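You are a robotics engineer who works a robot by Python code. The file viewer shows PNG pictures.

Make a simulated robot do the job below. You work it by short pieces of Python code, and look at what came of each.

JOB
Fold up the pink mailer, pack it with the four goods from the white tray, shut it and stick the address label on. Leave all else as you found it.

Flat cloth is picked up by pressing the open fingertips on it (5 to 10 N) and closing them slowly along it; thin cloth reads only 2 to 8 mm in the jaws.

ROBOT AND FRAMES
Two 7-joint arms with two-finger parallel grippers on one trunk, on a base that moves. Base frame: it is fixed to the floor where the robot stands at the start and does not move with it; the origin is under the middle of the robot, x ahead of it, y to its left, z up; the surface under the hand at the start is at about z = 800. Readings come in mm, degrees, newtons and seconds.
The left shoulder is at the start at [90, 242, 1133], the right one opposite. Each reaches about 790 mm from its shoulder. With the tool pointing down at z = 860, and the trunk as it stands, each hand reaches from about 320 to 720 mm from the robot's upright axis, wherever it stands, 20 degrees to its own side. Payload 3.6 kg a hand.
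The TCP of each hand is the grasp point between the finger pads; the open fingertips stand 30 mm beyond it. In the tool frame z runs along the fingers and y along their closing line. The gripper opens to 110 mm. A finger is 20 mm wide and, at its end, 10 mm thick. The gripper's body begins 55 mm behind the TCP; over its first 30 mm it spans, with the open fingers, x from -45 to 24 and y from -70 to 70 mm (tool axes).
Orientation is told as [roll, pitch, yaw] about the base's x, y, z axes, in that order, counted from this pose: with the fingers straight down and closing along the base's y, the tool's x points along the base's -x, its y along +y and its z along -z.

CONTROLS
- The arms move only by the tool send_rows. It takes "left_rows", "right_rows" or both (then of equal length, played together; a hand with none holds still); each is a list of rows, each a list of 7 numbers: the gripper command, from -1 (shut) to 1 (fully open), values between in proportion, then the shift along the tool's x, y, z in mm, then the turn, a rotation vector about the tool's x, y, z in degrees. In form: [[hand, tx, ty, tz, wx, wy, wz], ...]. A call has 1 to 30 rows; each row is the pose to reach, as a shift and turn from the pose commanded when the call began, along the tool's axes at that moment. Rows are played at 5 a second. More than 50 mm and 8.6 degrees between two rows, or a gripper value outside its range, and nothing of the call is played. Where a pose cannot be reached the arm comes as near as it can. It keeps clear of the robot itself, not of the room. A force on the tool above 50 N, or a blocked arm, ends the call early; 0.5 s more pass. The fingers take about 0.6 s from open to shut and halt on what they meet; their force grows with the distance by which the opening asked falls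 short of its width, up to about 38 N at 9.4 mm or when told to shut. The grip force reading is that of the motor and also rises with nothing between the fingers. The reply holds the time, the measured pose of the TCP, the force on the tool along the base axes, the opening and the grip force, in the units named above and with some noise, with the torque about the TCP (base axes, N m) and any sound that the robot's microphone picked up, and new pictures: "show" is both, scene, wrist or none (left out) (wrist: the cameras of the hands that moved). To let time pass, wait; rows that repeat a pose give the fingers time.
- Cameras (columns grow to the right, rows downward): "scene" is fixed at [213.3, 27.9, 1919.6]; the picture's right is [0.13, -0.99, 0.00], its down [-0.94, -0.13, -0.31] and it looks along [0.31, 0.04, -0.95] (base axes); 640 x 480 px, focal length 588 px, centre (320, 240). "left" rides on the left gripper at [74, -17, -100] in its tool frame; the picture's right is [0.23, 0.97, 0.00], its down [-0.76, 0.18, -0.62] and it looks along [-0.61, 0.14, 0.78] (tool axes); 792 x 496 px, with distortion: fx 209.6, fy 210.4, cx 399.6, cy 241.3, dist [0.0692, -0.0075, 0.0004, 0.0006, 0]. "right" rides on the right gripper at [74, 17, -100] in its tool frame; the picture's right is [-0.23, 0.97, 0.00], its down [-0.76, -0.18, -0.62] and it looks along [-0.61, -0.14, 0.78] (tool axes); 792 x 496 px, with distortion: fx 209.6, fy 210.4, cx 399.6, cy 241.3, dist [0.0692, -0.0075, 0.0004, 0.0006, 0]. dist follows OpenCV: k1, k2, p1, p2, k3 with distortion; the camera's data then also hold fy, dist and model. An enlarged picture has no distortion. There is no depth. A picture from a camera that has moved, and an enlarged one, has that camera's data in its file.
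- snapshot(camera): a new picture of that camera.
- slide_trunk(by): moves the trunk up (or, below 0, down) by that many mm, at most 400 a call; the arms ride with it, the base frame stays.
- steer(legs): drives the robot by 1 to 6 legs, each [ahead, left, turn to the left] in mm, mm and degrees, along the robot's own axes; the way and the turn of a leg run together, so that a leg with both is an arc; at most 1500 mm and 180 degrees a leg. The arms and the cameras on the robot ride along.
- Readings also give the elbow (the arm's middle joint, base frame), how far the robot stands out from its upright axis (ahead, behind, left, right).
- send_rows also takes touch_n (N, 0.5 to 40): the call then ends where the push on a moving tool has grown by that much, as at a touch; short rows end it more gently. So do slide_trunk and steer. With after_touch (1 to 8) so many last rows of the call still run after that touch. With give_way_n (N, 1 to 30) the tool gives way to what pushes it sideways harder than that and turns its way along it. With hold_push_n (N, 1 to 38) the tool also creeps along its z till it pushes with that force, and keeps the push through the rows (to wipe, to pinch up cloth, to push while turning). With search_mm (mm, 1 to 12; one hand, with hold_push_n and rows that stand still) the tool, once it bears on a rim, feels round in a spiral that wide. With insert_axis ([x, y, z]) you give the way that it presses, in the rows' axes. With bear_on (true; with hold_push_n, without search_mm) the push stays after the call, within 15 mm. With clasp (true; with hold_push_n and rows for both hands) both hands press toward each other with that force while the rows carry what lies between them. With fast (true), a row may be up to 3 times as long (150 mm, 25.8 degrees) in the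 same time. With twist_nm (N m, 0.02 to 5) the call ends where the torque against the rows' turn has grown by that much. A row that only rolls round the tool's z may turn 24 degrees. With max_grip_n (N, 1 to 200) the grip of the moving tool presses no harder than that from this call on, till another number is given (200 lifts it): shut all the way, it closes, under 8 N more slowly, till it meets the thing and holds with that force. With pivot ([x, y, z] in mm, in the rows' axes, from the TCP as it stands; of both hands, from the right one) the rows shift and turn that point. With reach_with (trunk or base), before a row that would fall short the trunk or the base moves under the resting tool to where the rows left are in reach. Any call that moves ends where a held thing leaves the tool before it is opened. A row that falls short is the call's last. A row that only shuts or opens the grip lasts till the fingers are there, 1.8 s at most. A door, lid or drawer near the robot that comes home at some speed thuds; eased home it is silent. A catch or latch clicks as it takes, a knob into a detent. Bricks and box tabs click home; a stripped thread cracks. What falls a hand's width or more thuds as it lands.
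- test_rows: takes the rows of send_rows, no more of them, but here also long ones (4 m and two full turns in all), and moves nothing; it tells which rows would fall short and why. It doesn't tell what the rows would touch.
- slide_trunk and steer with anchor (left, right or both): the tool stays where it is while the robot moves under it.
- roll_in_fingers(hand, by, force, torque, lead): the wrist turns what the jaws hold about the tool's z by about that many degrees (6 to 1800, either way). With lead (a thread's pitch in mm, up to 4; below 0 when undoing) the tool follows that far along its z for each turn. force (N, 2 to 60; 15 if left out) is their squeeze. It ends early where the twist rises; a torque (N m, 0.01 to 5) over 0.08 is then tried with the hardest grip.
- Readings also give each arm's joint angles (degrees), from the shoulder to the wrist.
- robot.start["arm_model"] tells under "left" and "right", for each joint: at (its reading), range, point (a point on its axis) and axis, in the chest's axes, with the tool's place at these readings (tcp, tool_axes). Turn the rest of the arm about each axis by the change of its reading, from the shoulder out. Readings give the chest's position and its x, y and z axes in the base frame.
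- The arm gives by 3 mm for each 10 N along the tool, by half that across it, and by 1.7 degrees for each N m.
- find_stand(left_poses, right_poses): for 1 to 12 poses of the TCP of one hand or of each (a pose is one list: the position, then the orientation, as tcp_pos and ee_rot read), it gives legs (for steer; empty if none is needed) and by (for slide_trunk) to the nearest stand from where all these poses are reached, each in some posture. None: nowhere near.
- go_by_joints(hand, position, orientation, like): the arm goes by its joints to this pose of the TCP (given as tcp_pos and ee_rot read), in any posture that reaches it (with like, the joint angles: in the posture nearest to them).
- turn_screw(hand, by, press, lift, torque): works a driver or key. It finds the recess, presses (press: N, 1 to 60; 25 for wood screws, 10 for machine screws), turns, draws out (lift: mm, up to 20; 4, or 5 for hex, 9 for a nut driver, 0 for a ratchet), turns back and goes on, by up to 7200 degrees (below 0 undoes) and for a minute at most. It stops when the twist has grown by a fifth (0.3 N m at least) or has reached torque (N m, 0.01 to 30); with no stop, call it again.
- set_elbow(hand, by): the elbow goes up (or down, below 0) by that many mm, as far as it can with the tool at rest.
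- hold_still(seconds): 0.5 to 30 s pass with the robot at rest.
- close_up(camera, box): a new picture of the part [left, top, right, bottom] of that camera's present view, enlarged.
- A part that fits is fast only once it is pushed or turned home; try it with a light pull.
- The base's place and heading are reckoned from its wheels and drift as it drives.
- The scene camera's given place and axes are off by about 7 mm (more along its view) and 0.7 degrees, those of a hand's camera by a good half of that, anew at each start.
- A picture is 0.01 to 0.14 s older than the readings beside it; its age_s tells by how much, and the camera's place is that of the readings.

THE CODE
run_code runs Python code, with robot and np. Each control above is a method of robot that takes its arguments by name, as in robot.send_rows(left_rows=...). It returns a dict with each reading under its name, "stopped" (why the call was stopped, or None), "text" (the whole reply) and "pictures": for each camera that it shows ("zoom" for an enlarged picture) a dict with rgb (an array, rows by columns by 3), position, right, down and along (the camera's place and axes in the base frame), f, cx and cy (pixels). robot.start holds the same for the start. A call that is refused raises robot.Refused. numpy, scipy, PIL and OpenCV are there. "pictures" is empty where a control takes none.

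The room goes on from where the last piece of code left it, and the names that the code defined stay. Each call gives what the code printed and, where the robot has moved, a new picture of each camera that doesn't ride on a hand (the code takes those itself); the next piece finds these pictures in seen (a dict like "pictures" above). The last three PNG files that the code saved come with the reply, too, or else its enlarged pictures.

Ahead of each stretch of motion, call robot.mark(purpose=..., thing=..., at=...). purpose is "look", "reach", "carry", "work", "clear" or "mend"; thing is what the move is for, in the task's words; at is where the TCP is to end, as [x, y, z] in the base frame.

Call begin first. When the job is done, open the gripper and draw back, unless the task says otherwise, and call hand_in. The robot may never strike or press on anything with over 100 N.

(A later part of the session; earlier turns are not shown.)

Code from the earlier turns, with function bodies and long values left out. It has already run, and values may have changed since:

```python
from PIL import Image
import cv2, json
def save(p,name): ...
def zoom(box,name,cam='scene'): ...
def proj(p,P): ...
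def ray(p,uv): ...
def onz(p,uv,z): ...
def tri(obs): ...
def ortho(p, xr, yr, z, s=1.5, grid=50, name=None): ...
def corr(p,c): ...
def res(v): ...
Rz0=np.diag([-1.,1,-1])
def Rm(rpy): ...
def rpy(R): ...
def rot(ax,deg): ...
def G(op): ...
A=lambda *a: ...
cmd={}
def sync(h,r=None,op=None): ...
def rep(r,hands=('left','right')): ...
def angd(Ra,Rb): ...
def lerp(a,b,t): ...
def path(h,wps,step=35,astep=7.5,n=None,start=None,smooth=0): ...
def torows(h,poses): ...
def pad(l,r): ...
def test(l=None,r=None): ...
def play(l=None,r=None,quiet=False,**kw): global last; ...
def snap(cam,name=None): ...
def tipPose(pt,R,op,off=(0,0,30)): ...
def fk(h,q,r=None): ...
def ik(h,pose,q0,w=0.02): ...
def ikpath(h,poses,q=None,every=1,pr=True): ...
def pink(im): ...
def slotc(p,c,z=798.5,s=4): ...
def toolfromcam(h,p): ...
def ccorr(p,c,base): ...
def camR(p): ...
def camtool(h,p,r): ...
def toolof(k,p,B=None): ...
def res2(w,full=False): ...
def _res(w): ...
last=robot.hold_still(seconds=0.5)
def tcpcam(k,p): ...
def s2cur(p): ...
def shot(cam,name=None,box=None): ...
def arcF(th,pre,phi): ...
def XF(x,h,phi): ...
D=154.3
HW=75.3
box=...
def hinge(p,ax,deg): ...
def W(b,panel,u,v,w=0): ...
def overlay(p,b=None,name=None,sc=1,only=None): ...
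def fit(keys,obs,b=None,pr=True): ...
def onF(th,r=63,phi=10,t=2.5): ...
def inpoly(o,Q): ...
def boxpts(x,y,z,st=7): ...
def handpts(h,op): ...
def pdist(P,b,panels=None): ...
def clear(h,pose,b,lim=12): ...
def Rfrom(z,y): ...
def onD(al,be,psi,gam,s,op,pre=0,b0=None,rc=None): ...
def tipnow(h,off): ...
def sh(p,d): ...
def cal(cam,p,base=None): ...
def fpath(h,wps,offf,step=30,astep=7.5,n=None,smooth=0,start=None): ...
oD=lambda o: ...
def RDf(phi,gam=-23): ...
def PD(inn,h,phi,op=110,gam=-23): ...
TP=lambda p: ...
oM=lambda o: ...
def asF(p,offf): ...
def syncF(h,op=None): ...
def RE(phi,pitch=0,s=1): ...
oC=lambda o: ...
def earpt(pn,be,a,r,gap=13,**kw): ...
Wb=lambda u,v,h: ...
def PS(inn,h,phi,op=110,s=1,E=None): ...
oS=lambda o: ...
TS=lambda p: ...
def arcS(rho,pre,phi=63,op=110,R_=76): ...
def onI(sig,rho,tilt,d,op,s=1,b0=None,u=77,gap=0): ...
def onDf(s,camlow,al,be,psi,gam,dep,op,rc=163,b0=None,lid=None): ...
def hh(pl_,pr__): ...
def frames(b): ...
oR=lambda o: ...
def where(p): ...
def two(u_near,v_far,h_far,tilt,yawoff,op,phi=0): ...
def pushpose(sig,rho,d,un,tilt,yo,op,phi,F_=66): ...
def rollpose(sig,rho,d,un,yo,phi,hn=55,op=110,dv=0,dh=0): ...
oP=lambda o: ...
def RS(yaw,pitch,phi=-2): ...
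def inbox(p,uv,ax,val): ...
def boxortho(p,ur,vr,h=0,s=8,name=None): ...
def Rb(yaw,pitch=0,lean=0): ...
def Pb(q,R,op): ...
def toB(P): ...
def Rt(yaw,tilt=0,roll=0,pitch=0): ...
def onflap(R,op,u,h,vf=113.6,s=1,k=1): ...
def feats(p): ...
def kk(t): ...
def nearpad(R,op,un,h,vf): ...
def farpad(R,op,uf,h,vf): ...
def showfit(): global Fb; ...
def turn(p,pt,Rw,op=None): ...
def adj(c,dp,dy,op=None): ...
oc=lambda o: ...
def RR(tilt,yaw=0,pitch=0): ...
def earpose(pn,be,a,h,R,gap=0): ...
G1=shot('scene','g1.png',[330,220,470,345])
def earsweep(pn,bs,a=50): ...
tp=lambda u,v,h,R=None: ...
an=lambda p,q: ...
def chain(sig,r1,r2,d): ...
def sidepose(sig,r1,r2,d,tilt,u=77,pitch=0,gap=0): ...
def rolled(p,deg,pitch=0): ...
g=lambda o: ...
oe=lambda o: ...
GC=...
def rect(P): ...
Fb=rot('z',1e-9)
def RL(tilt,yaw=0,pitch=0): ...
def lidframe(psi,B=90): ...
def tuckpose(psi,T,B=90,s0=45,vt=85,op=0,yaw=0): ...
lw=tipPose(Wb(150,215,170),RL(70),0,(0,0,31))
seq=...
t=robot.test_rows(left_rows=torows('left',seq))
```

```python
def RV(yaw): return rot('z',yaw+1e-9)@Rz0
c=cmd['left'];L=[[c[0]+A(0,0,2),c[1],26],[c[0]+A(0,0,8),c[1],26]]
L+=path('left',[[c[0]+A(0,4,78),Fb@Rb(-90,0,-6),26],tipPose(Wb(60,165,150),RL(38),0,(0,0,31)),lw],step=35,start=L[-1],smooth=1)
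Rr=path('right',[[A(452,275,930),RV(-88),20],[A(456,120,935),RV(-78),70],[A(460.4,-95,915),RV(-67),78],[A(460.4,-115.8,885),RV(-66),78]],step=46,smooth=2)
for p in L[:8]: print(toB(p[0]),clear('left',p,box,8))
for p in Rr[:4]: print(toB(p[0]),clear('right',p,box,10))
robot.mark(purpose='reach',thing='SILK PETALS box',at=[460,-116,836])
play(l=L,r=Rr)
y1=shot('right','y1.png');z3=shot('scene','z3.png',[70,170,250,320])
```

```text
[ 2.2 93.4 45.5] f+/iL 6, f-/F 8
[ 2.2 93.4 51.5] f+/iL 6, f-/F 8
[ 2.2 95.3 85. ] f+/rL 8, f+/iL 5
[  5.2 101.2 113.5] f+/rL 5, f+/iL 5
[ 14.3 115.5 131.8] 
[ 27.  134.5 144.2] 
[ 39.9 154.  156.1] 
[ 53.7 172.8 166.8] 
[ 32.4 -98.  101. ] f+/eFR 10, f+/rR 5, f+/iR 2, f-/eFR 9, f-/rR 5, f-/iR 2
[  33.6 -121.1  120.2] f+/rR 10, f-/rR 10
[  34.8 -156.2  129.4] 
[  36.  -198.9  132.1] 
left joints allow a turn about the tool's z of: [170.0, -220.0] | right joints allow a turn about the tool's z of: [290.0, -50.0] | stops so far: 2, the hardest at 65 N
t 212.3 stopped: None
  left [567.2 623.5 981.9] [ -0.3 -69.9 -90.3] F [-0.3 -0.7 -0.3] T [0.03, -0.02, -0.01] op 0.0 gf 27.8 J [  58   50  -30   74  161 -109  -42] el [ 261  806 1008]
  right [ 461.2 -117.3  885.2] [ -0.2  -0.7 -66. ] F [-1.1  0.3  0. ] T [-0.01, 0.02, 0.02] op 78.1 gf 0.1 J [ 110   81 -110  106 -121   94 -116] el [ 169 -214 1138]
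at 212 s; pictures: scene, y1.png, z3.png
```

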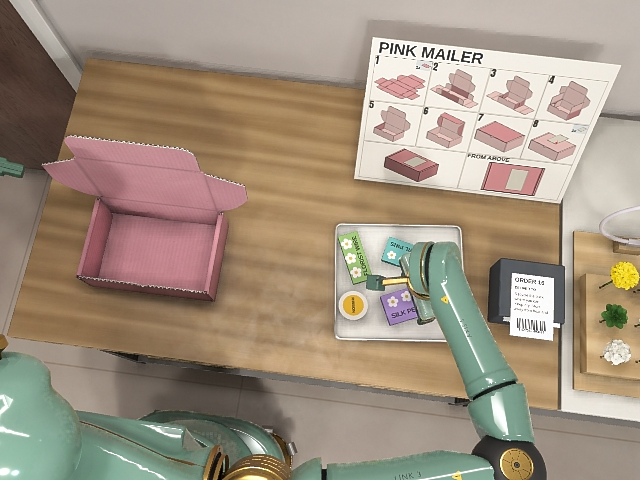

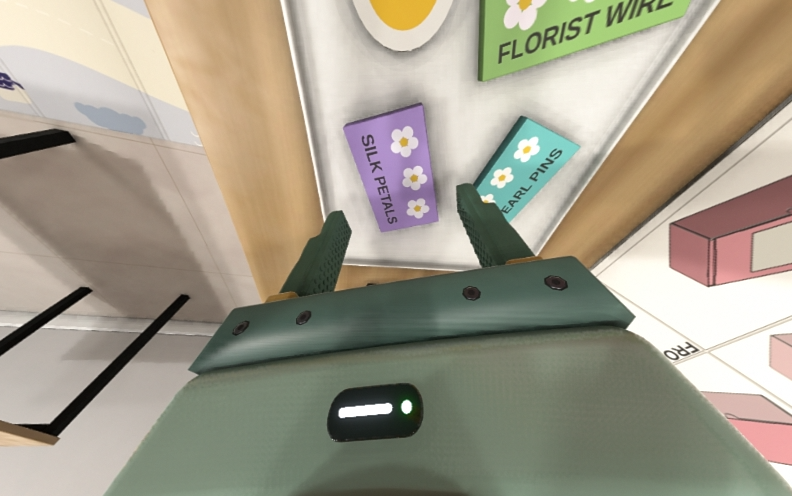

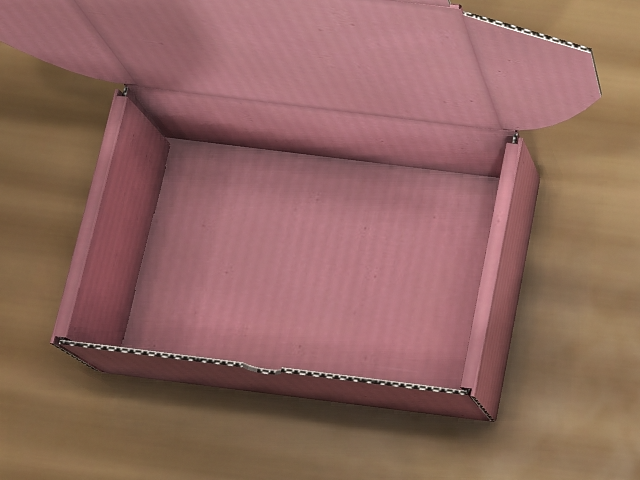

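```python
obs=[(z3,(168,139),'base',(D-1.3,0),(D-1.3,100)),(z3,(497,178),'base',(D-1.3,0),(D-1.3,100)),(z3,(167,145),'base',(0,113),(100,113)),(z3,(124,340),'base',(0,113),(100,113)),
(z3,(496,421),'base',-1,-122.3,-1.35),(z3,(540,172),'base',155.3,-122.3,-1.35),(z3,(104,373),'base',-1,122.3,-1.35),
(z3,(70,342),'F',(-HW+1.3,0,1.3),(-HW+1.3,100,1.3)),(z3,(460,388),'F',(-HW+1.3,0,1.3),(-HW+1.3,100,1.3)),
(z3,(150,87),'B',(D+HW-1.3,0,1.3),(D+HW-1.3,100,1.3)),(z3,(490,128),'B',(D+HW-1.3,0,1.3),(D+HW-1.3,100,1.3))]
fit(['x','y','yaw','F','B'],obs);Fb=rot('z',box['yaw'])
for uv,g in(((343,126),(283,402)),((422,107),(247,291)),((437,220),(424,239)),((381,232),(464,349))): print('petals',tri([(y1,uv),(G1,g)]))
print('pins',tri([(y1,(527,117)),(G1,(249,151))]),tri([(y1,(580,145)),(G1,(280,65))]),'wire',tri([(y1,(483,81)),(G1,(215,223))]))
G3=shot('scene','g3.png',[330,275,390,335]);y2=shot('right','y2.png',[330,0,500,130])
```

```text
{'x': 416.4, 'y': 375.2, 'yaw': 1.1, 'F': 89.8, 'B': 85.7} max res 2.8
petals (array([412.9, -82.5, 824.4]), array([1.4, 1.4]))
petals (array([460. , -58.2, 848.8]), array([0.6, 0.6]))
petals (array([ 504. , -146.9,  814.9]), array([2.2, 2.2]))
petals (array([ 451.2, -169.6,  819. ]), array([1.2, 1.2]))
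pins (array([544.8, -55.8, 798.8]), array([0.3, 0.3])) (array([590.8, -66.1, 806.3]), array([0.7, 0.7])) wire (array([502.9, -42.1, 801.4]), array([1.1, 1.1]))
at 212 s; pictures: g3.png, y2.png
```

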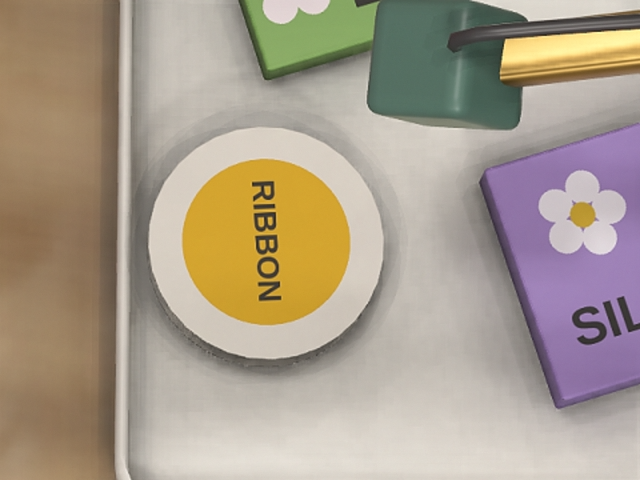

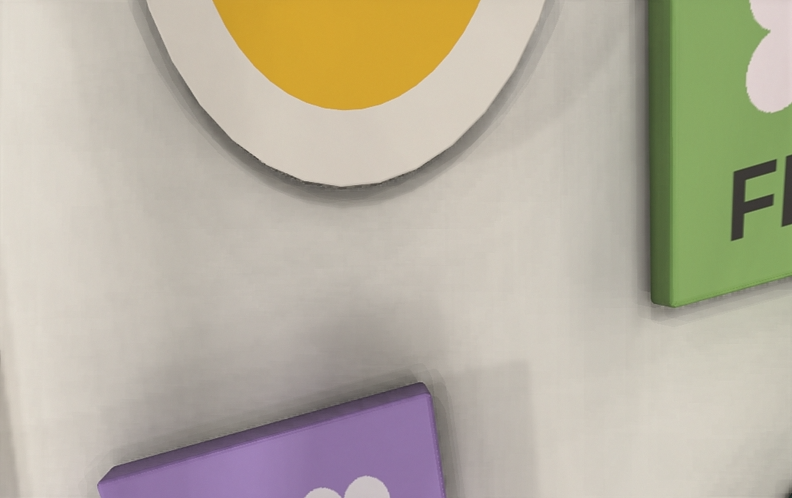

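```python
print(rect([onz(y1,uv,816) for uv in((422,107),(437,220),(381,232),(343,126))]))
rb=[onz(G3,uv,816) for uv in((149,243),(384,243),(266,127),(266,359))];print(np.mean(rb,0),np.linalg.norm(rb[0]-rb[1]),np.linalg.norm(rb[2]-rb[3]))
B_=onz(G3,(255,367),801);print([ (z,np.round(onz(G3,(255,359),z)-B_,1)) for z in(812,815,818)])
sync('right',op=78);g=[A(460.4,-115.8,836.5),RV(-66),74]
Rr=path('right',[g],n=3)
play(r=Rr+[g],quiet=True);print(last['right_tcp_pos'],last['right_ft_force'])
play(r=[[g[0],g[1],0]],max_grip_n=12)
y1=shot('right','y1.png')
```

```text
(array([ 456.4, -115.5,  816. ]), np.float64(94.9), np.float64(56.9), np.float64(114.1), np.float64(114.3))
[442.2 -11.1 816. ] 55.8270470226323 55.84254745608332
[(812, array([-0.1,  0.6, 11. ])), (815, array([-0.6,  0.7, 14. ])), (818, array([-1.1,  0.8, 17. ]))]
right joints allow a turn about the tool's z of: [290.0, -60.0] | stops so far: 2, the hardest at 65 N
[458.6, -116.8, 837.5] [0.0, -0.7, 0.1]
right joints allow a turn about the tool's z of: [290.0, -60.0] | stops so far: 2, the hardest at 65 N
t 215.3 stopped: None
  left [567.1 623.8 981.8] [ -0.3 -69.9 -90.2] F [0.1 0.7 0.3] T [-0.02, 0.0, 0.01] op 0.0 gf 27.8 J [  58   50  -30   74  161 -109  -42] el [ 261  806 1008]
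  right [ 458.6 -117.5  838.8] [  0.1   0.3 -66. ] F [ 1.5 -0.5  2.1] T [-0.03, 0.04, -0.02] op 56.9 gf 9.7 J [ 103   79 -110  104 -119   84 -113] el [ 177 -209 1125]
   left_mean force [0.09, -0.01, -0.3]
   right_mean force [0.21, 0.05, 0.4]
at 215 s; pictures: scene, y1.png
```

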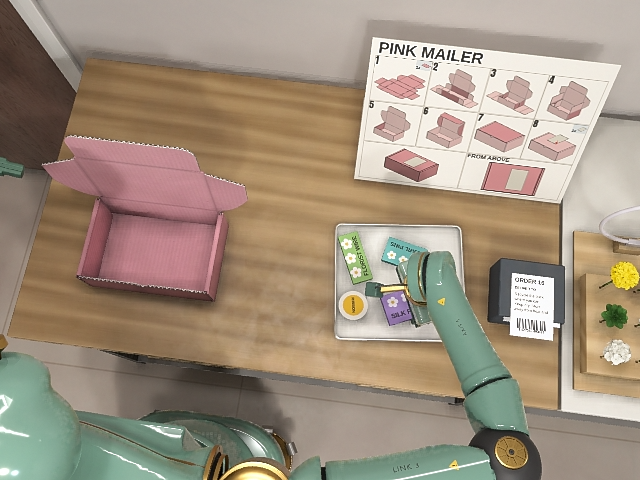

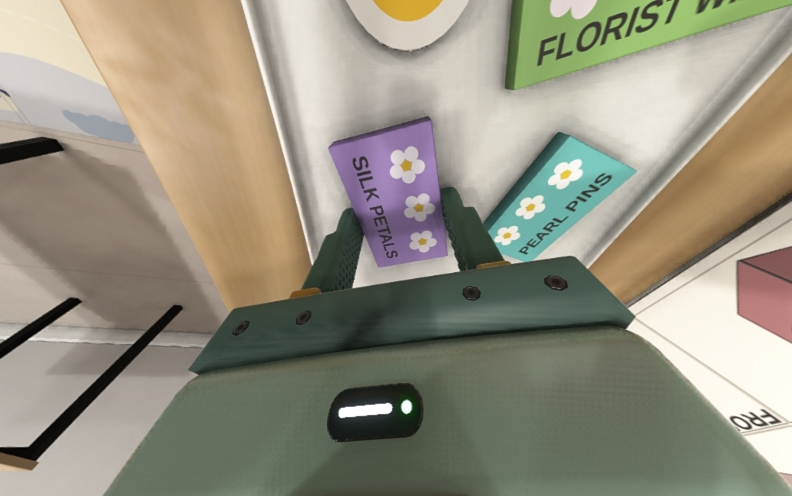

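```python
def inB(u,v,z,yaw,op=0):
    p=Wb(u,v,0);p[2]=z;return [p,RV(yaw+box['yaw']),op]
c=cmd['right']
Rr=path('right',[[c[0]+A(0,0,45),c[1],0],[A(470,-40,925),RV(-52),0],[A(490,200,935),RV(-12),0],inB(78,-56,925,0),inB(78,-59,880,0),inB(78,-62,848,0)],step=44,smooth=1)
robot.mark(purpose='carry',thing='SILK PETALS box',at=list(inB(78,-63,838,0)[0]))
for p in Rr[-7:]: print(toB(p[0]),clear('right',[p[0],p[1],57],box,8))
play(r=Rr+[Rr[-1]])
y1=shot('right','y1.png')
```

```text
[  65.6 -223.1  132.4] 
[  69.4 -182.5  133. ] 
[  72.5 -141.8  131.2] 
[  75.1 -101.2  128. ] 
[ 77.1 -70.2 116.4] f-/rR 7
[ 77.9 -59.8  87. ] 
[ 78.  -62.   47.3] f-/rR 7, f-/iR 4
right joints allow a turn about the tool's z of: [330.0, -40.0] | stops so far: 2, the hardest at 65 N
t 218.7 stopped: None
  left [567.  623.8 982. ] [ -0.1 -69.8 -90.2] F [ 0.2  1.  -0.9] T [-0.01, 0.0, 0.0] op 0.0 gf 27.7 J [  58   50  -30   74  161 -109  -42] el [ 263  805 1010]
  right [494.8 312.  852.3] [0.1 0.4 1.3] F [ 0.3 -0.1 -0.2] T [-0.02, -0.02, 0.03] op 56.4 gf 10.6 J [ 101   14 -106   94 -118   88 -126] el [ 400   43 1130]
at 219 s; pictures: scene, y1.png
```

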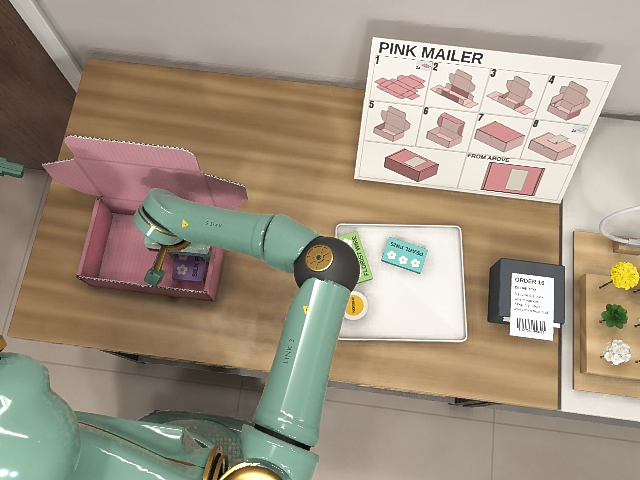

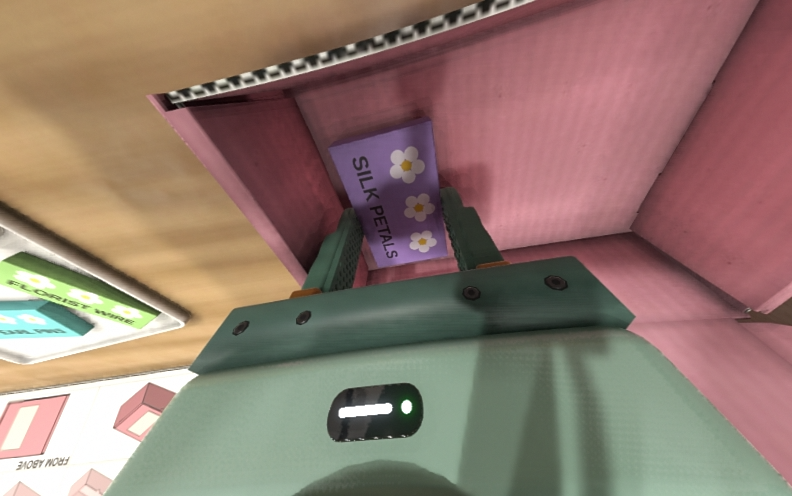

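```python
sync('right',op=0);c=cmd['right']
play(r=[sh(c,(0,0,-d)) for d in(5,10,13,15,17,19)],touch_n=3.5)
sync('right',op=0);c=cmd['right']
play(r=[[c[0],c[1],63]],quiet=True);print(last['right_opening'],last['right_ft_force'])
w0=[A(535,-5.2,885),RV(23),56];w1=[A(535,-5.2,836),RV(23),52]
t=robot.test_rows(right_rows=torows('right',[[c[0]+A(0,0,95),c[1],63],w0,w1]));print(t['text'])
```

```text
right joints allow a turn about the tool's z of: [320.0, -40.0] | stops so far: 2, the hardest at 65 N | stopped in row 6 (right hand): the force on the tool changed by as much as was asked; the commanded pose now lies on the row's line, as far along as the tool got
t 220.4 stopped: stopped in row 6 (right hand): the force on the tool changed by as much as was asked; the commanded pose now lies on the row's line, as far along as the tool got
  left [567.  623.6 981.9] [ -0.3 -69.9 -90.2] F [-0.9  1.   0.5] T [-0.01, -0.04, -0.01] op 0.0 gf 28.4 J [  58   50  -30   74  161 -109  -42] el [ 263  805 1010]
  right [494.6 312.9 837.3] [0.  0.4 1.3] F [ 0.3 -0.1  0.2] T [-0.01, -0.02, 0.0] op 56.4 gf 10.7 J [ 100   14 -106   93 -119   87 -126] el [ 399   46 1124]
right joints allow a turn about the tool's z of: [320.0, -40.0] | stops so far: 2, the hardest at 65 N
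62.9 [-0.2, 0.4, -0.4]
right hand would fall short: row 2, 3 (row 2: joint 7 at its end (1 is at the shoulder); short by 67.0 mm and 5.0 degrees; another posture of the arm reaches the last pose; with reach_with the robot looks for a place from which the rows are in reach)
at 221 s; pictures: scene
```

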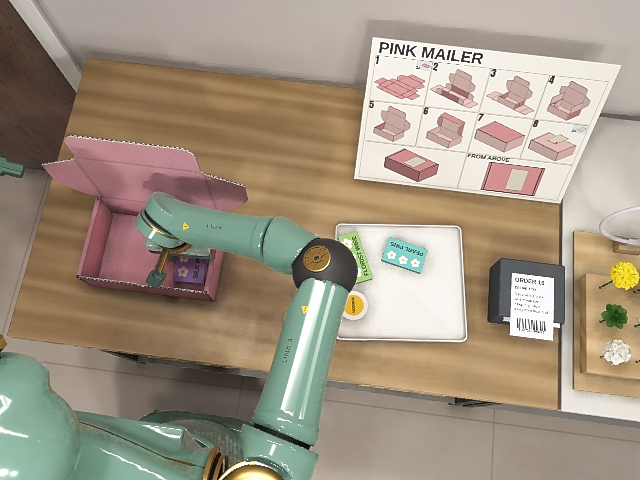

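```python
c=cmd['right']
Rr=path('right',[[c[0]+A(0,3,45),c[1],63],[c[0]+A(0,2,92),RV(-4),63],[A(510,200,935),RV(-25),90],[A(537,10,915),RV(-64),110],[A(536.5,-4,872),RV(-67),110]],step=44,smooth=1)
for p in Rr[:5]: print(toB(p[0]),clear('right',p,box,8))
robot.mark(purpose='reach',thing='FLORIST WIRE box',at=[537,-4,836])
play(r=Rr+[Rr[-1]],max_grip_n=12)
y1=shot('right','y1.png')
im=np.asarray(y1['rgb']).astype(np.uint8).copy();p=np.array(last['right_tcp_pos']);R=Rm(last['right_ee_rot'])
for dz in(0,p[2]-31-813):
    for k in(1,-1):
        uv=proj(y1,np.array([p+R@A(x,k*y,31+dz) for x,y in((10,55),(-10,55),(-10,65),(10,65))]));cv2.polylines(im,[np.int32(uv*8)],True,(255,0,0) if dz else(0,255,255),1,cv2.LINE_AA,3)
Image.fromarray(im).resize((1584,992)).crop((400,100,1200,600)).save('y2.png')
```

```text
[ 77.  -61.8  77.3] f-/rR 4, f-/iR 1
[ 77.9 -68.5 110.8] f-/rR 2, f-/iR 3
[ 80.6 -92.4 127.5] 
[  84.7 -128.1  131.9] 
[  89.  -165.5  132.8] 
right joints allow a turn about the tool's z of: [300.0, -70.0] | stops so far: 2, the hardest at 65 N
t 223.9 stopped: None
  left [566.9 623.8 982.1] [ -0.2 -69.9 -90.2] F [-0.2  0.1  0.3] T [0.01, -0.01, -0.02] op 0.0 gf 28.5 J [  58   50  -30   74  161 -109  -42] el [ 263  805 1010]
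  right [536.9  -3.6 870.7] [  0.1   0.2 -67. ] F [ 0.4  0.3 -0.1] T [0.01, -0.02, 0.02] op 109.8 gf 0.0 J [ 104   58 -106   98 -117   90 -100] el [ 278 -157 1138]
at 224 s; pictures: scene, y1.png, y2.png
```

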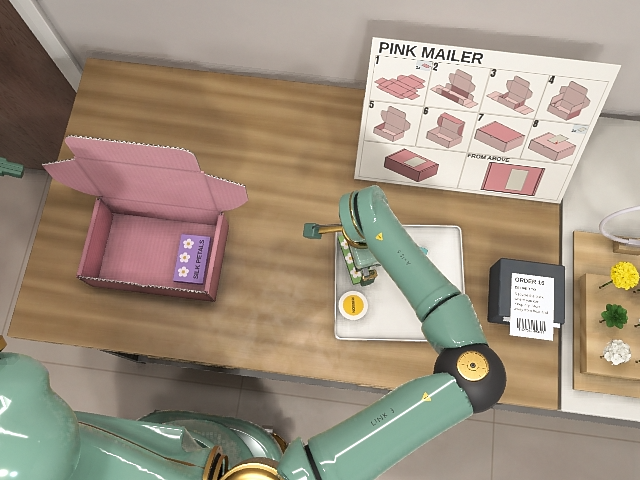

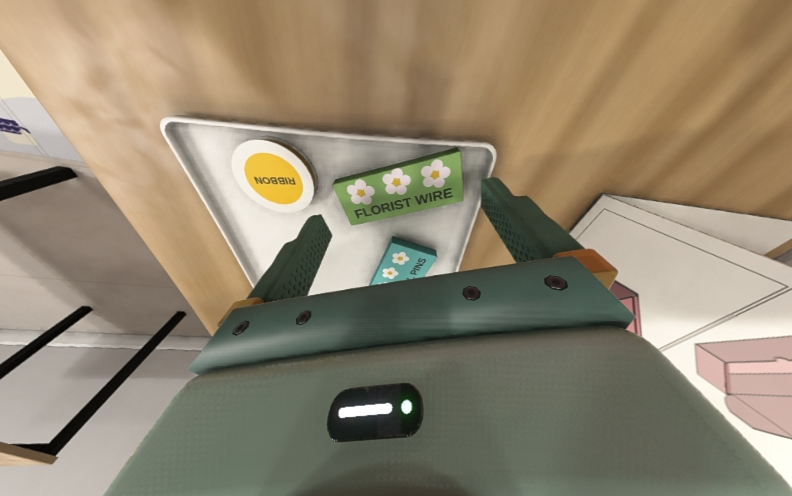

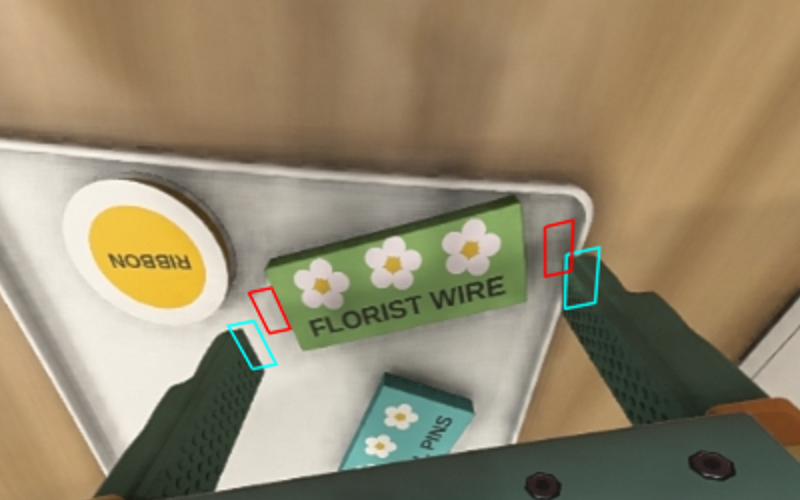

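```python
sync('right',op=110);c=cmd['right'];g=[c[0]-1.5*c[1][:,1],c[1],110];g[0][2]=835.5
play(r=path('right',[g],n=3)+[g],quiet=True);print(last['right_tcp_pos'],last['right_ft_force'])
assert abs(last['right_ft_force'][2])<3
play(r=[[g[0],g[1],0]],max_grip_n=12,quiet=True);print(last['right_tcp_pos'],last['right_opening'],last['right_grasp_force'])
assert last['right_opening']>90
sync('right',op=0);c=cmd['right']
Rr=path('right',[[c[0]+A(0,0,50),c[1],0],[A(525,70,925),RV(-72),0],[A(497,250,937),RV(-86),0],inB(77,50,930,-90),inB(77,73,890,-90),inB(77,76,846,-90)],step=44,smooth=1)
robot.mark(purpose='carry',thing='FLORIST WIRE box',at=list(inB(77,76,836,0)[0]))
for p in Rr[-5:]: print(toB(p[0]),clear('right',[p[0],p[1],100],box,9),hh(cmd['left'],[p[0],p[1],100]))
play(r=Rr+[Rr[-1]])
y1=shot('right','y1.png')
```

```text
right joints allow a turn about the tool's z of: [300.0, -70.0] | stops so far: 2, the hardest at 65 N
[534.3, -4.0, 835.5] [0.7, -0.1, 0.4]
right joints allow a turn about the tool's z of: [300.0, -70.0] | stops so far: 2, the hardest at 65 N
[535.4, -3.1, 836.0] 99.5 10.5
[ 77.5 -26.3 132.3]  155
[ 77.3  14.4 129.2]  117
[ 77.1  48.8 116. ]  83
[77.  68.9 85.6]  59
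[77.  76.  45.3]  57
right joints allow a turn about the tool's z of: [230.0, -130.0] | stops so far: 2, the hardest at 65 N
t 229.8 stopped: None
  left [567.2 623.9 981.8] [ -0.2 -69.9 -90.2] F [-0.2  0.  -0.6] T [-0.03, 0.04, 0.03] op 0.0 gf 28.3 J [  58   50  -30   73  161 -109  -42] el [ 263  805 1010]
  right [489.5 452.2 850.1] [ -0.1   0.2 -88.7] F [ 0.3  1.1 -0.6] T [0.01, 0.02, 0.03] op 99.5 gf 10.7 J [  94  -10  -98   69 -124   97  -40] el [ 390  178 1096]
at 230 s; pictures: scene, y1.png
```

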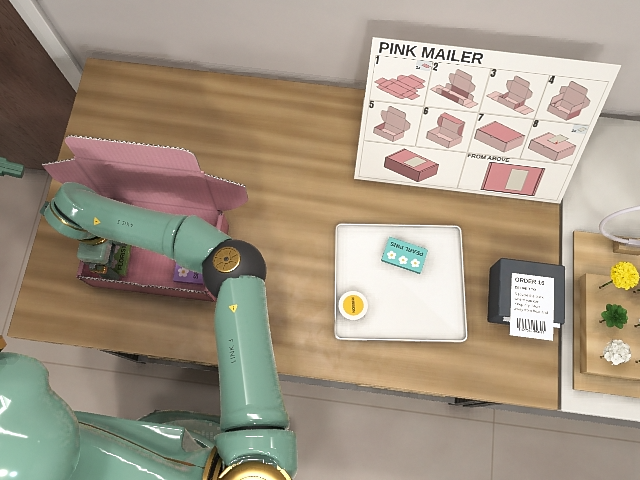

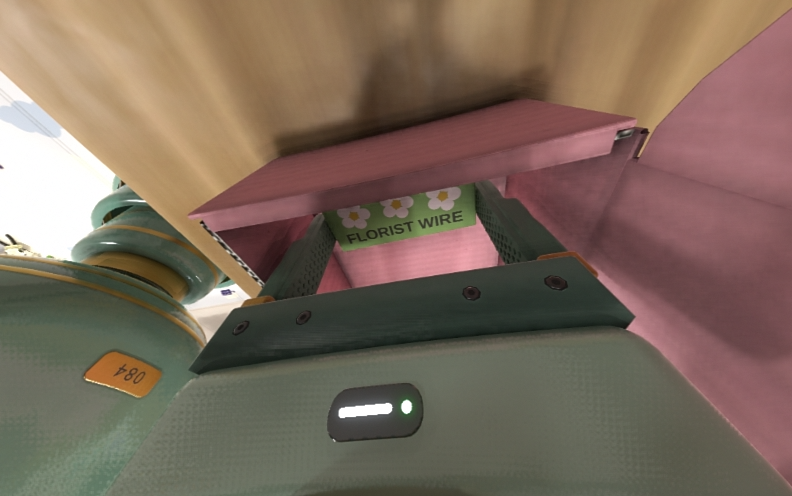

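```python
sync('right',op=0);c=cmd['right']
play(r=[sh(c,(min(2,d*.4),0,-d)) for d in(5,10,13,15,17,19)],touch_n=3.5,quiet=True);print(last['right_tcp_pos'])
sync('right',op=0);c=cmd['right']
play(r=[[c[0],c[1],106]],quiet=True);print(last['right_opening'],last['right_ft_force'])
c=cmd['right'];pc=rect([onz(G1,uv,813) for uv in GC['pins']]);print(pc)
Rr=path('right',[[c[0]+A(0,0,45),c[1],106],[c[0]+A(0,-25,92),c[1],106],[A(505,200,935),RV(-93),80],[A(553,-80,910),RV(-102),66],[A(pc[0][0]-1.5,pc[0][1],866),RV(-102.3),66]],step=46,smooth=1)
robot.mark(purpose='reach',thing='PEARL PINS box',at=[555,-99,836])
play(r=Rr+[Rr[-1]],max_grip_n=12)
def tipsview(zt,name='y2.png'):
    y1=shot('right','y1.png');im=np.asarray(y1['rgb']).astype(np.uint8).copy();p=np.array(last['right_tcp_pos']);R=Rm(last['right_ee_rot']);o=last['right_opening']/2
    for dz in(0,p[2]-31-zt):
        for k in(1,-1):
            uv=proj(y1,np.array([p+R@A(x,k*y,31+dz) for x,y in((10,o),(-10,o),(-10,o+10),(10,o+10))]))-A(2.5,0);cv2.polylines(im,[np.int32(uv*8)],True,(255,0,0) if dz else(0,255,255),1,cv2.LINE_AA,3)
    Image.fromarray(im).resize((2376,1488)).crop((800,350,1600,850)).save(name);return y1
y1=tipsview(813)
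```

```text
right joints allow a turn about the tool's z of: [230.0, -130.0] | stops so far: 2, the hardest at 65 N | stopped in row 5 (right hand): the force on the tool changed by as much as was asked; the commanded pose now lies on the row's line, as far along as the tool got
[491.2, 451.0, 835.0]
right joints allow a turn about the tool's z of: [230.0, -130.0] | stops so far: 2, the hardest at 65 N
106.3 [0.3, -0.1, -0.1]
(array([556.5, -99.5, 813. ]), np.float64(79.4), np.float64(49.3), np.float64(78.2), np.float64(77.2))
right joints allow a turn about the tool's z of: [280.0, -90.0] | stops so far: 2, the hardest at 65 N
t 236.8 stopped: None
  left [567.2 623.6 981.8] [ -0.2 -69.9 -90.2] F [-0.4 -0.5 -0.3] T [0.0, 0.01, 0.0] op 0.0 gf 27.6 J [  58   50  -30   73  161 -109  -43] el [ 261  805 1009]
  right [554.8 -98.  867.2] [  -0.1    0.3 -102.3] F [0.3 0.2 0.4] T [-0.01, 0.03, 0.01] op 66.1 gf 0.2 J [ 101   63 -103   84 -116   91  -84] el [ 257 -174 1130]
at 237 s; pictures: scene, y1.png, y2.png
```

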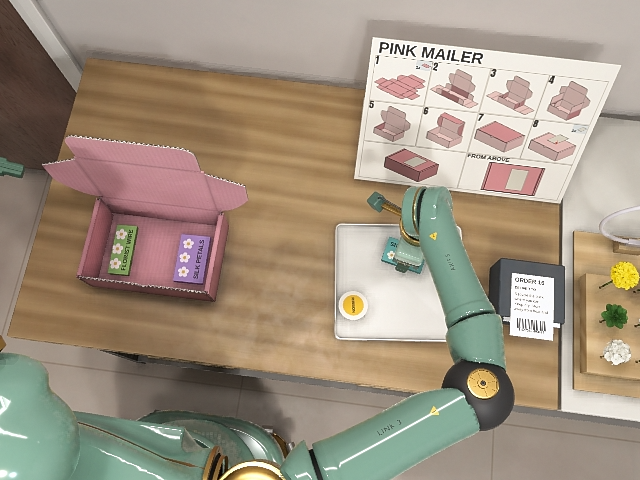

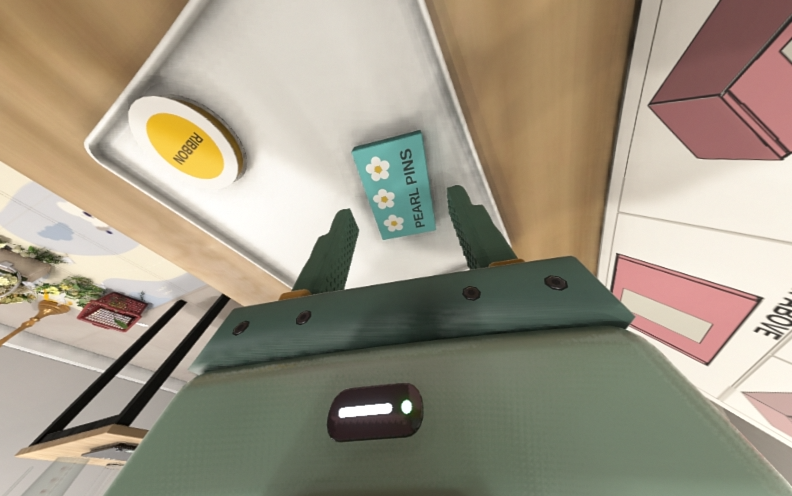

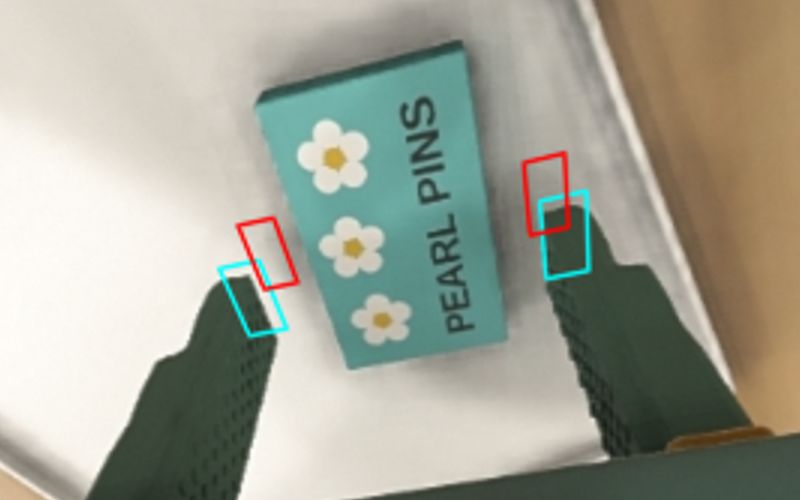

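```python
z3=shot('scene','z3.png',[90,200,230,305])
sync('right',op=66);c=cmd['right'];g=[c[0]-1.0*c[1][:,1],c[1],64];g[0][2]=835.5
play(r=path('right',[g],n=2)+[g],quiet=True);print(last['right_tcp_pos'],last['right_ft_force'])
assert abs(last['right_ft_force'][2])<3
play(r=[[g[0],g[1],0]],max_grip_n=12,quiet=True);print(last['right_tcp_pos'],last['right_opening'],last['right_grasp_force'])
y1=shot('right','y1.png')
```

```text
right joints allow a turn about the tool's z of: [280.0, -90.0] | stops so far: 2, the hardest at 65 N
[553.9, -99.2, 835.9] [-0.3, 0.4, 0.5]
right joints allow a turn about the tool's z of: [280.0, -90.0] | stops so far: 2, the hardest at 65 N
[553.6, -99.3, 836.3] 49.5 10.2
at 239 s; pictures: scene, z3.png, y1.png
```

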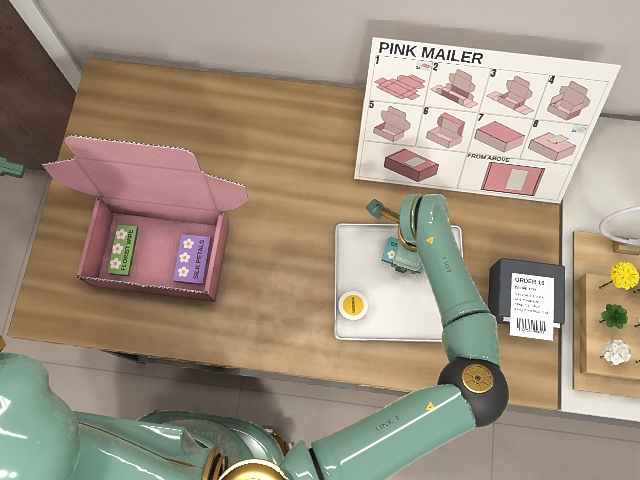

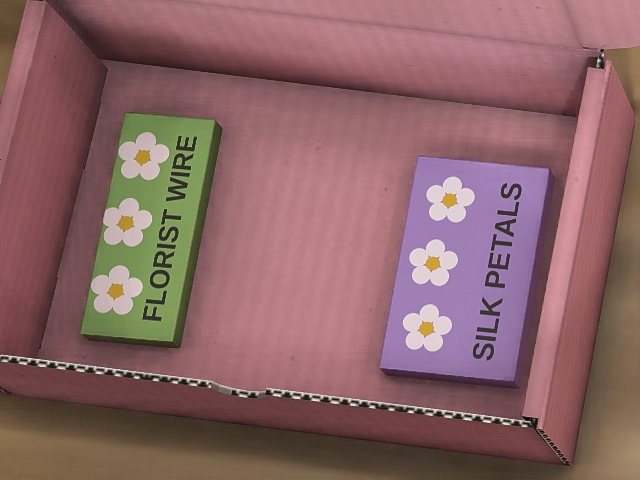

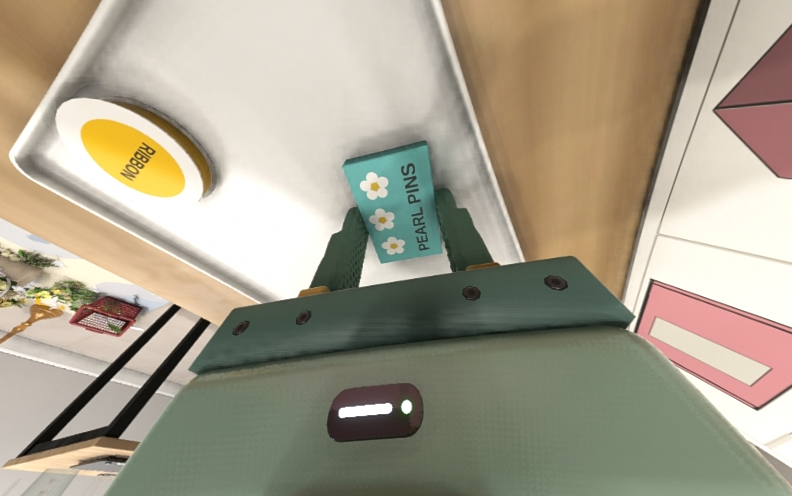

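```python
wv=[inbox(z3,uv,2,12.5) for uv in((125,113),(216,120),(173,343),(81,334))];pv_=[inbox(z3,uv,2,16) for uv in((418,156),(550,168),(516,381),(381,367))];print(wv,pv_)
vc=(wv[2][1]+pv_[3][1])/2
sync('right',op=0);c=cmd['right'];print('held offset',np.round(c[1].T@(pc[0]-c[0]),1),vc)
Rr=path('right',[[c[0]+A(0,0,50),c[1],0],[A(535,-20,925),RV(-100),0],[A(480,200,937),RV(-92),0],inB(52,vc-20,930,-90),inB(49,vc,892,-90),inB(47,vc,856,-90)],step=44,smooth=1)
robot.mark(purpose='carry',thing='PEARL PINS box',at=list(inB(47,vc,836,0)[0]))
play(r=Rr+[Rr[-1]])
y1=shot('right','y1.png',[280,60,520,290]);z4=shot('scene','z4.png',[90,200,230,305])
```

```text
[array([126. ,  94.6,  12.5]), array([127.4,  54.7,  12.5]), array([27.4, 52. , 12.5]), array([26.7, 91.4, 12.5])] [array([120.5, -36.3,  16. ]), array([121.7, -93.7,  16. ]), array([ 27.4, -95.7,  16. ]), array([ 26.7, -38.3,  16. ])]
held offset [ 0.3  2.9 23.3] 6.850000000000001
right joints allow a turn about the tool's z of: [230.0, -140.0] | stops so far: 2, the hardest at 65 N
t 243.4 stopped: None
  left [567.2 623.8 981.8] [ -0.3 -70.  -90.2] F [0.3 0.  0.5] T [0.0, 0.01, 0.02] op 0.0 gf 27.8 J [  58   50  -30   73  161 -109  -43] el [ 261  805 1009]
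  right [464.1 381.2 851.9] [  0.1  -0.3 -89.1] F [ 0.2  0.1 -1.6] T [0.02, 0.0, -0.02] op 49.3 gf 10.6 J [  95    4  -99   90 -127   97  -32] el [ 401  102 1101]
at 243 s; pictures: scene, y1.png, z4.png
```

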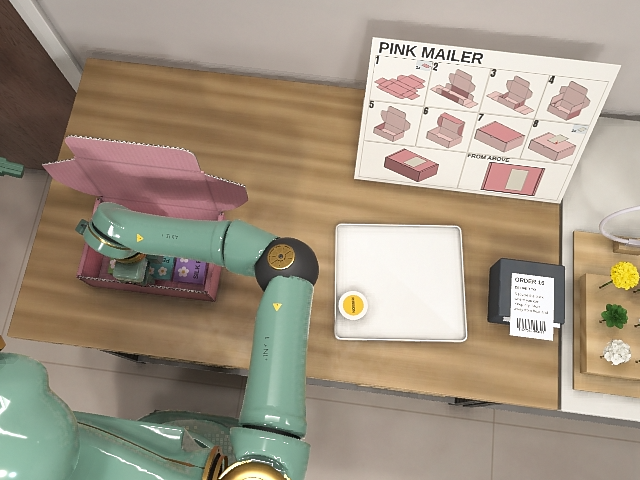

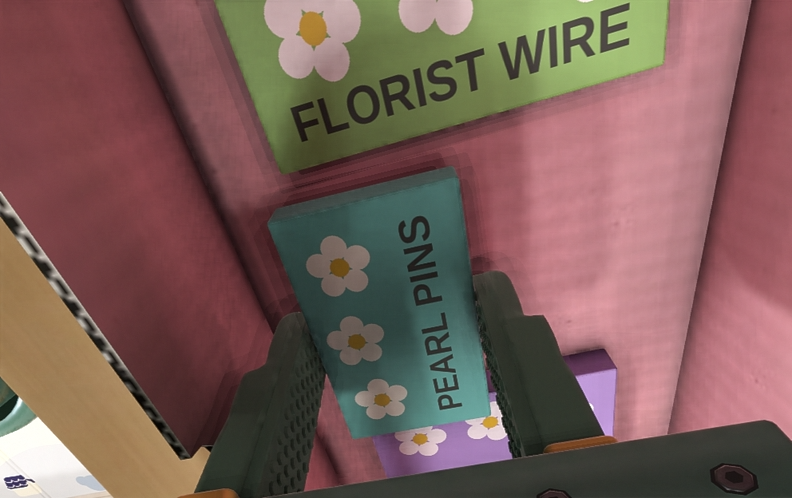

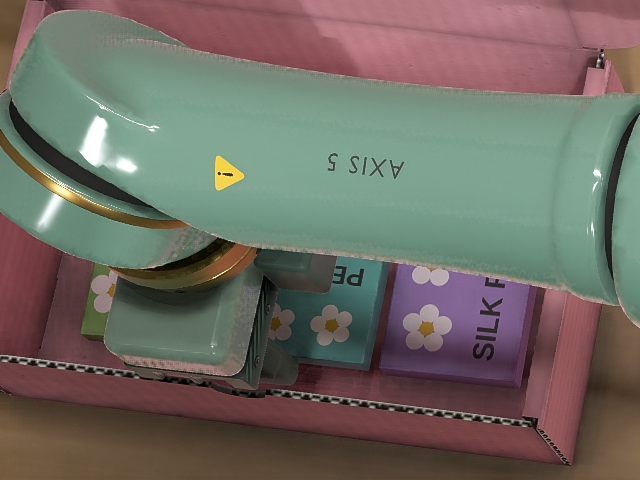

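```python
sync('right',op=0);c=cmd['right']
play(r=[sh(c,(0,min(1.5,d*.4),-d)) for d in(4,9,13,15.5,17.5,19.5,21)],touch_n=3.5,quiet=True);print(last['right_tcp_pos'])
sync('right',op=0);c=cmd['right'];assert c[0][2]<839
play(r=[[c[0],c[1],55.5]],quiet=True);print(last['right_opening'],last['right_ft_force'])
c=cmd['right']
Rr=path('right',[[c[0]+A(2,0,45),c[1],55.5],[c[0]+A(5,-25,92),c[1],58],[A(455,180,935),RV(-82),70],[A(442,10,912),RV(-76),72],[A(441,-11.5,866),RV(-76),72]],step=46,smooth=1)
robot.mark(purpose='reach',thing='RIBBON spool',at=[441,-11,836])
play(r=Rr+[Rr[-1]],max_grip_n=12)
y1=tipsview(815)
```

```text
right joints allow a turn about the tool's z of: [230.0, -140.0] | stops so far: 2, the hardest at 65 N | stopped in row 7 (right hand): the force on the tool changed by as much as was asked; the commanded pose now lies on the row's line, as far along as the tool got
[465.2, 382.5, 834.1]
right joints allow a turn about the tool's z of: [230.0, -140.0] | stops so far: 2, the hardest at 65 N
55.1 [0.1, 0.1, -0.2]
right joints allow a turn about the tool's z of: [260.0, -90.0] | stops so far: 2, the hardest at 65 N
t 249.4 stopped: None
  left [567.2 623.6 981.8] [ -0.3 -70.  -90.2] F [-0.5  0.5  0.2] T [0.01, -0.03, -0.02] op 0.0 gf 28.1 J [  58   50  -30   73  161 -109  -43] el [ 262  804 1009]
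  right [441.2  -8.7 865. ] [  0.    0.1 -75.9] F [ 0.5 -0.6 -0.6] T [0.01, -0.01, 0.01] op 77.4 gf 0.1 J [ 105   72 -109  120 -124   89  -82] el [ 211 -199 1136]
at 249 s; pictures: scene, y1.png, y2.png
```

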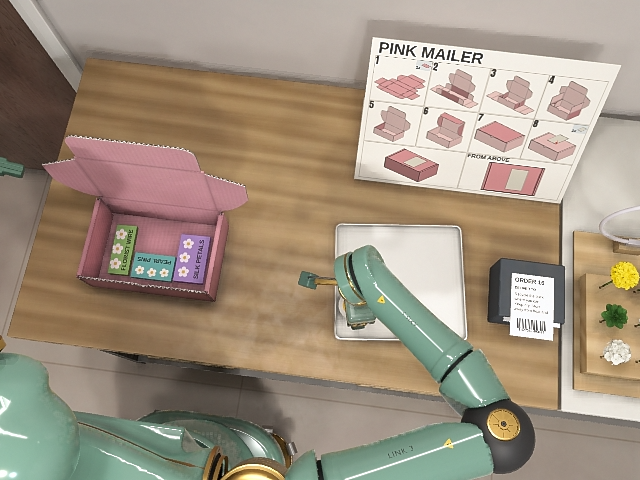

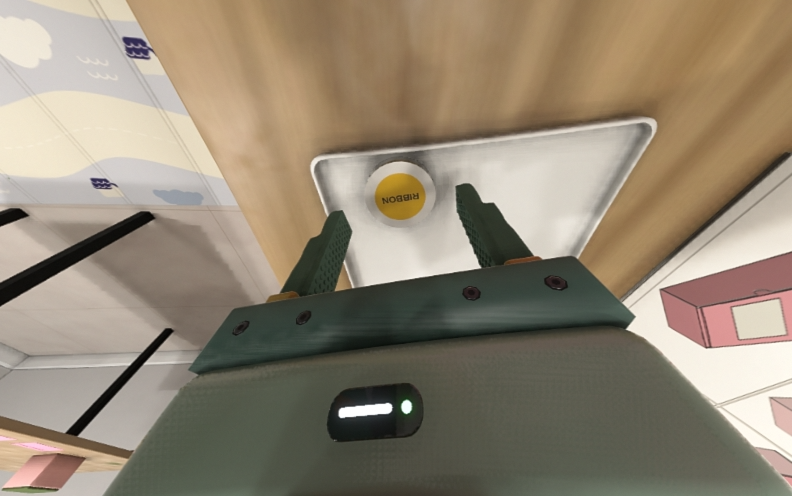

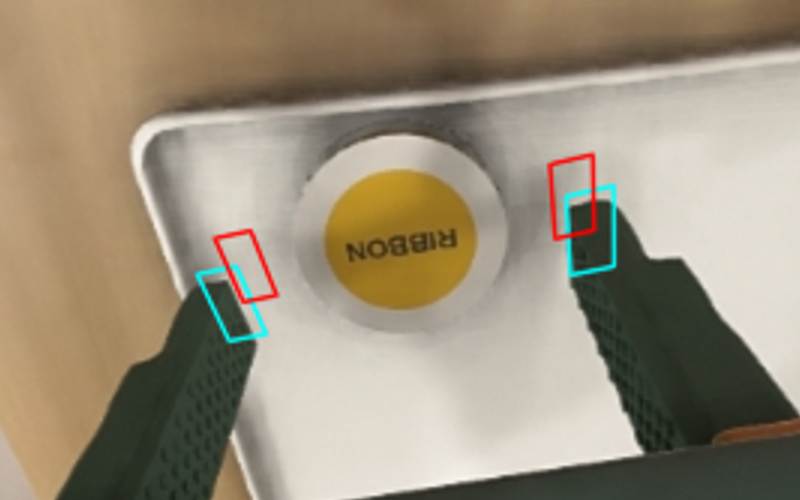

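```python
z3=shot('scene','z3.png',[90,200,230,305])
sync('right',op=72);c=cmd['right'];g=[c[0]+A(-.5,-1.5,0),c[1],70];g[0][2]=834.8
play(r=path('right',[g],n=2)+[g],quiet=True);print(last['right_tcp_pos'],last['right_ft_force'])
assert abs(last['right_ft_force'][2])<6
play(r=[[g[0],g[1],0]],max_grip_n=12,quiet=True);print(last['right_tcp_pos'],last['right_opening'],last['right_grasp_force'])
assert last['right_opening']>48
sync('right',op=0);c=cmd['right']
Rr=path('right',[[c[0]+A(0,0,50),c[1],0],[A(452,60,925),RV(-58),0],[A(490,240,937),RV(-14),0],inB(96,-8,930,0),inB(102,8,892,0),inB(104,8,856,0)],step=44,smooth=1)
robot.mark(purpose='carry',thing='RIBBON spool',at=list(inB(104,8,835,0)[0]))
for p in Rr[-5:]: print(toB(p[0]),clear('right',[p[0],p[1],56],box,12))
play(r=Rr+[Rr[-1]])
y1=shot('right','y1.png')
```

```text
right joints allow a turn about the tool's z of: [260.0, -90.0] | stops so far: 2, the hardest at 65 N
[438.6, -10.5, 836.5] [0.2, 0.2, 0.3]
right joints allow a turn about the tool's z of: [260.0, -90.0] | stops so far: 2, the hardest at 65 N
[438.9, -10.7, 836.5] 54.9 9.5
[ 79.2 -94.4 134. ] 
[ 87.1 -53.8 131.8] 
[ 94.6 -18.5 121.8] 
[100.4   1.7  94.3] 
[104.    8.   55.3] 
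right joints allow a turn about the tool's z of: [330.0, -30.0] | stops so far: 2, the hardest at 65 N
t 255.6 stopped: None
  left [567.  623.8 982. ] [ -0.2 -70.  -90.2] F [ 1.  -1.4  0.2] T [-0.03, 0.02, 0.0] op 0.0 gf 28.1 J [  58   50  -30   73  161 -109  -43] el [ 259  804 1008]
  right [522.1 385.5 856.8] [-0.1  0.   0.7] F [-0.3 -0.3  0.3] T [-0.02, 0.01, -0.01] op 54.9 gf 9.6 J [ 101    0 -106   76 -113   88 -131] el [ 400  123 1129]
at 256 s; pictures: scene, z3.png, y1.png
```

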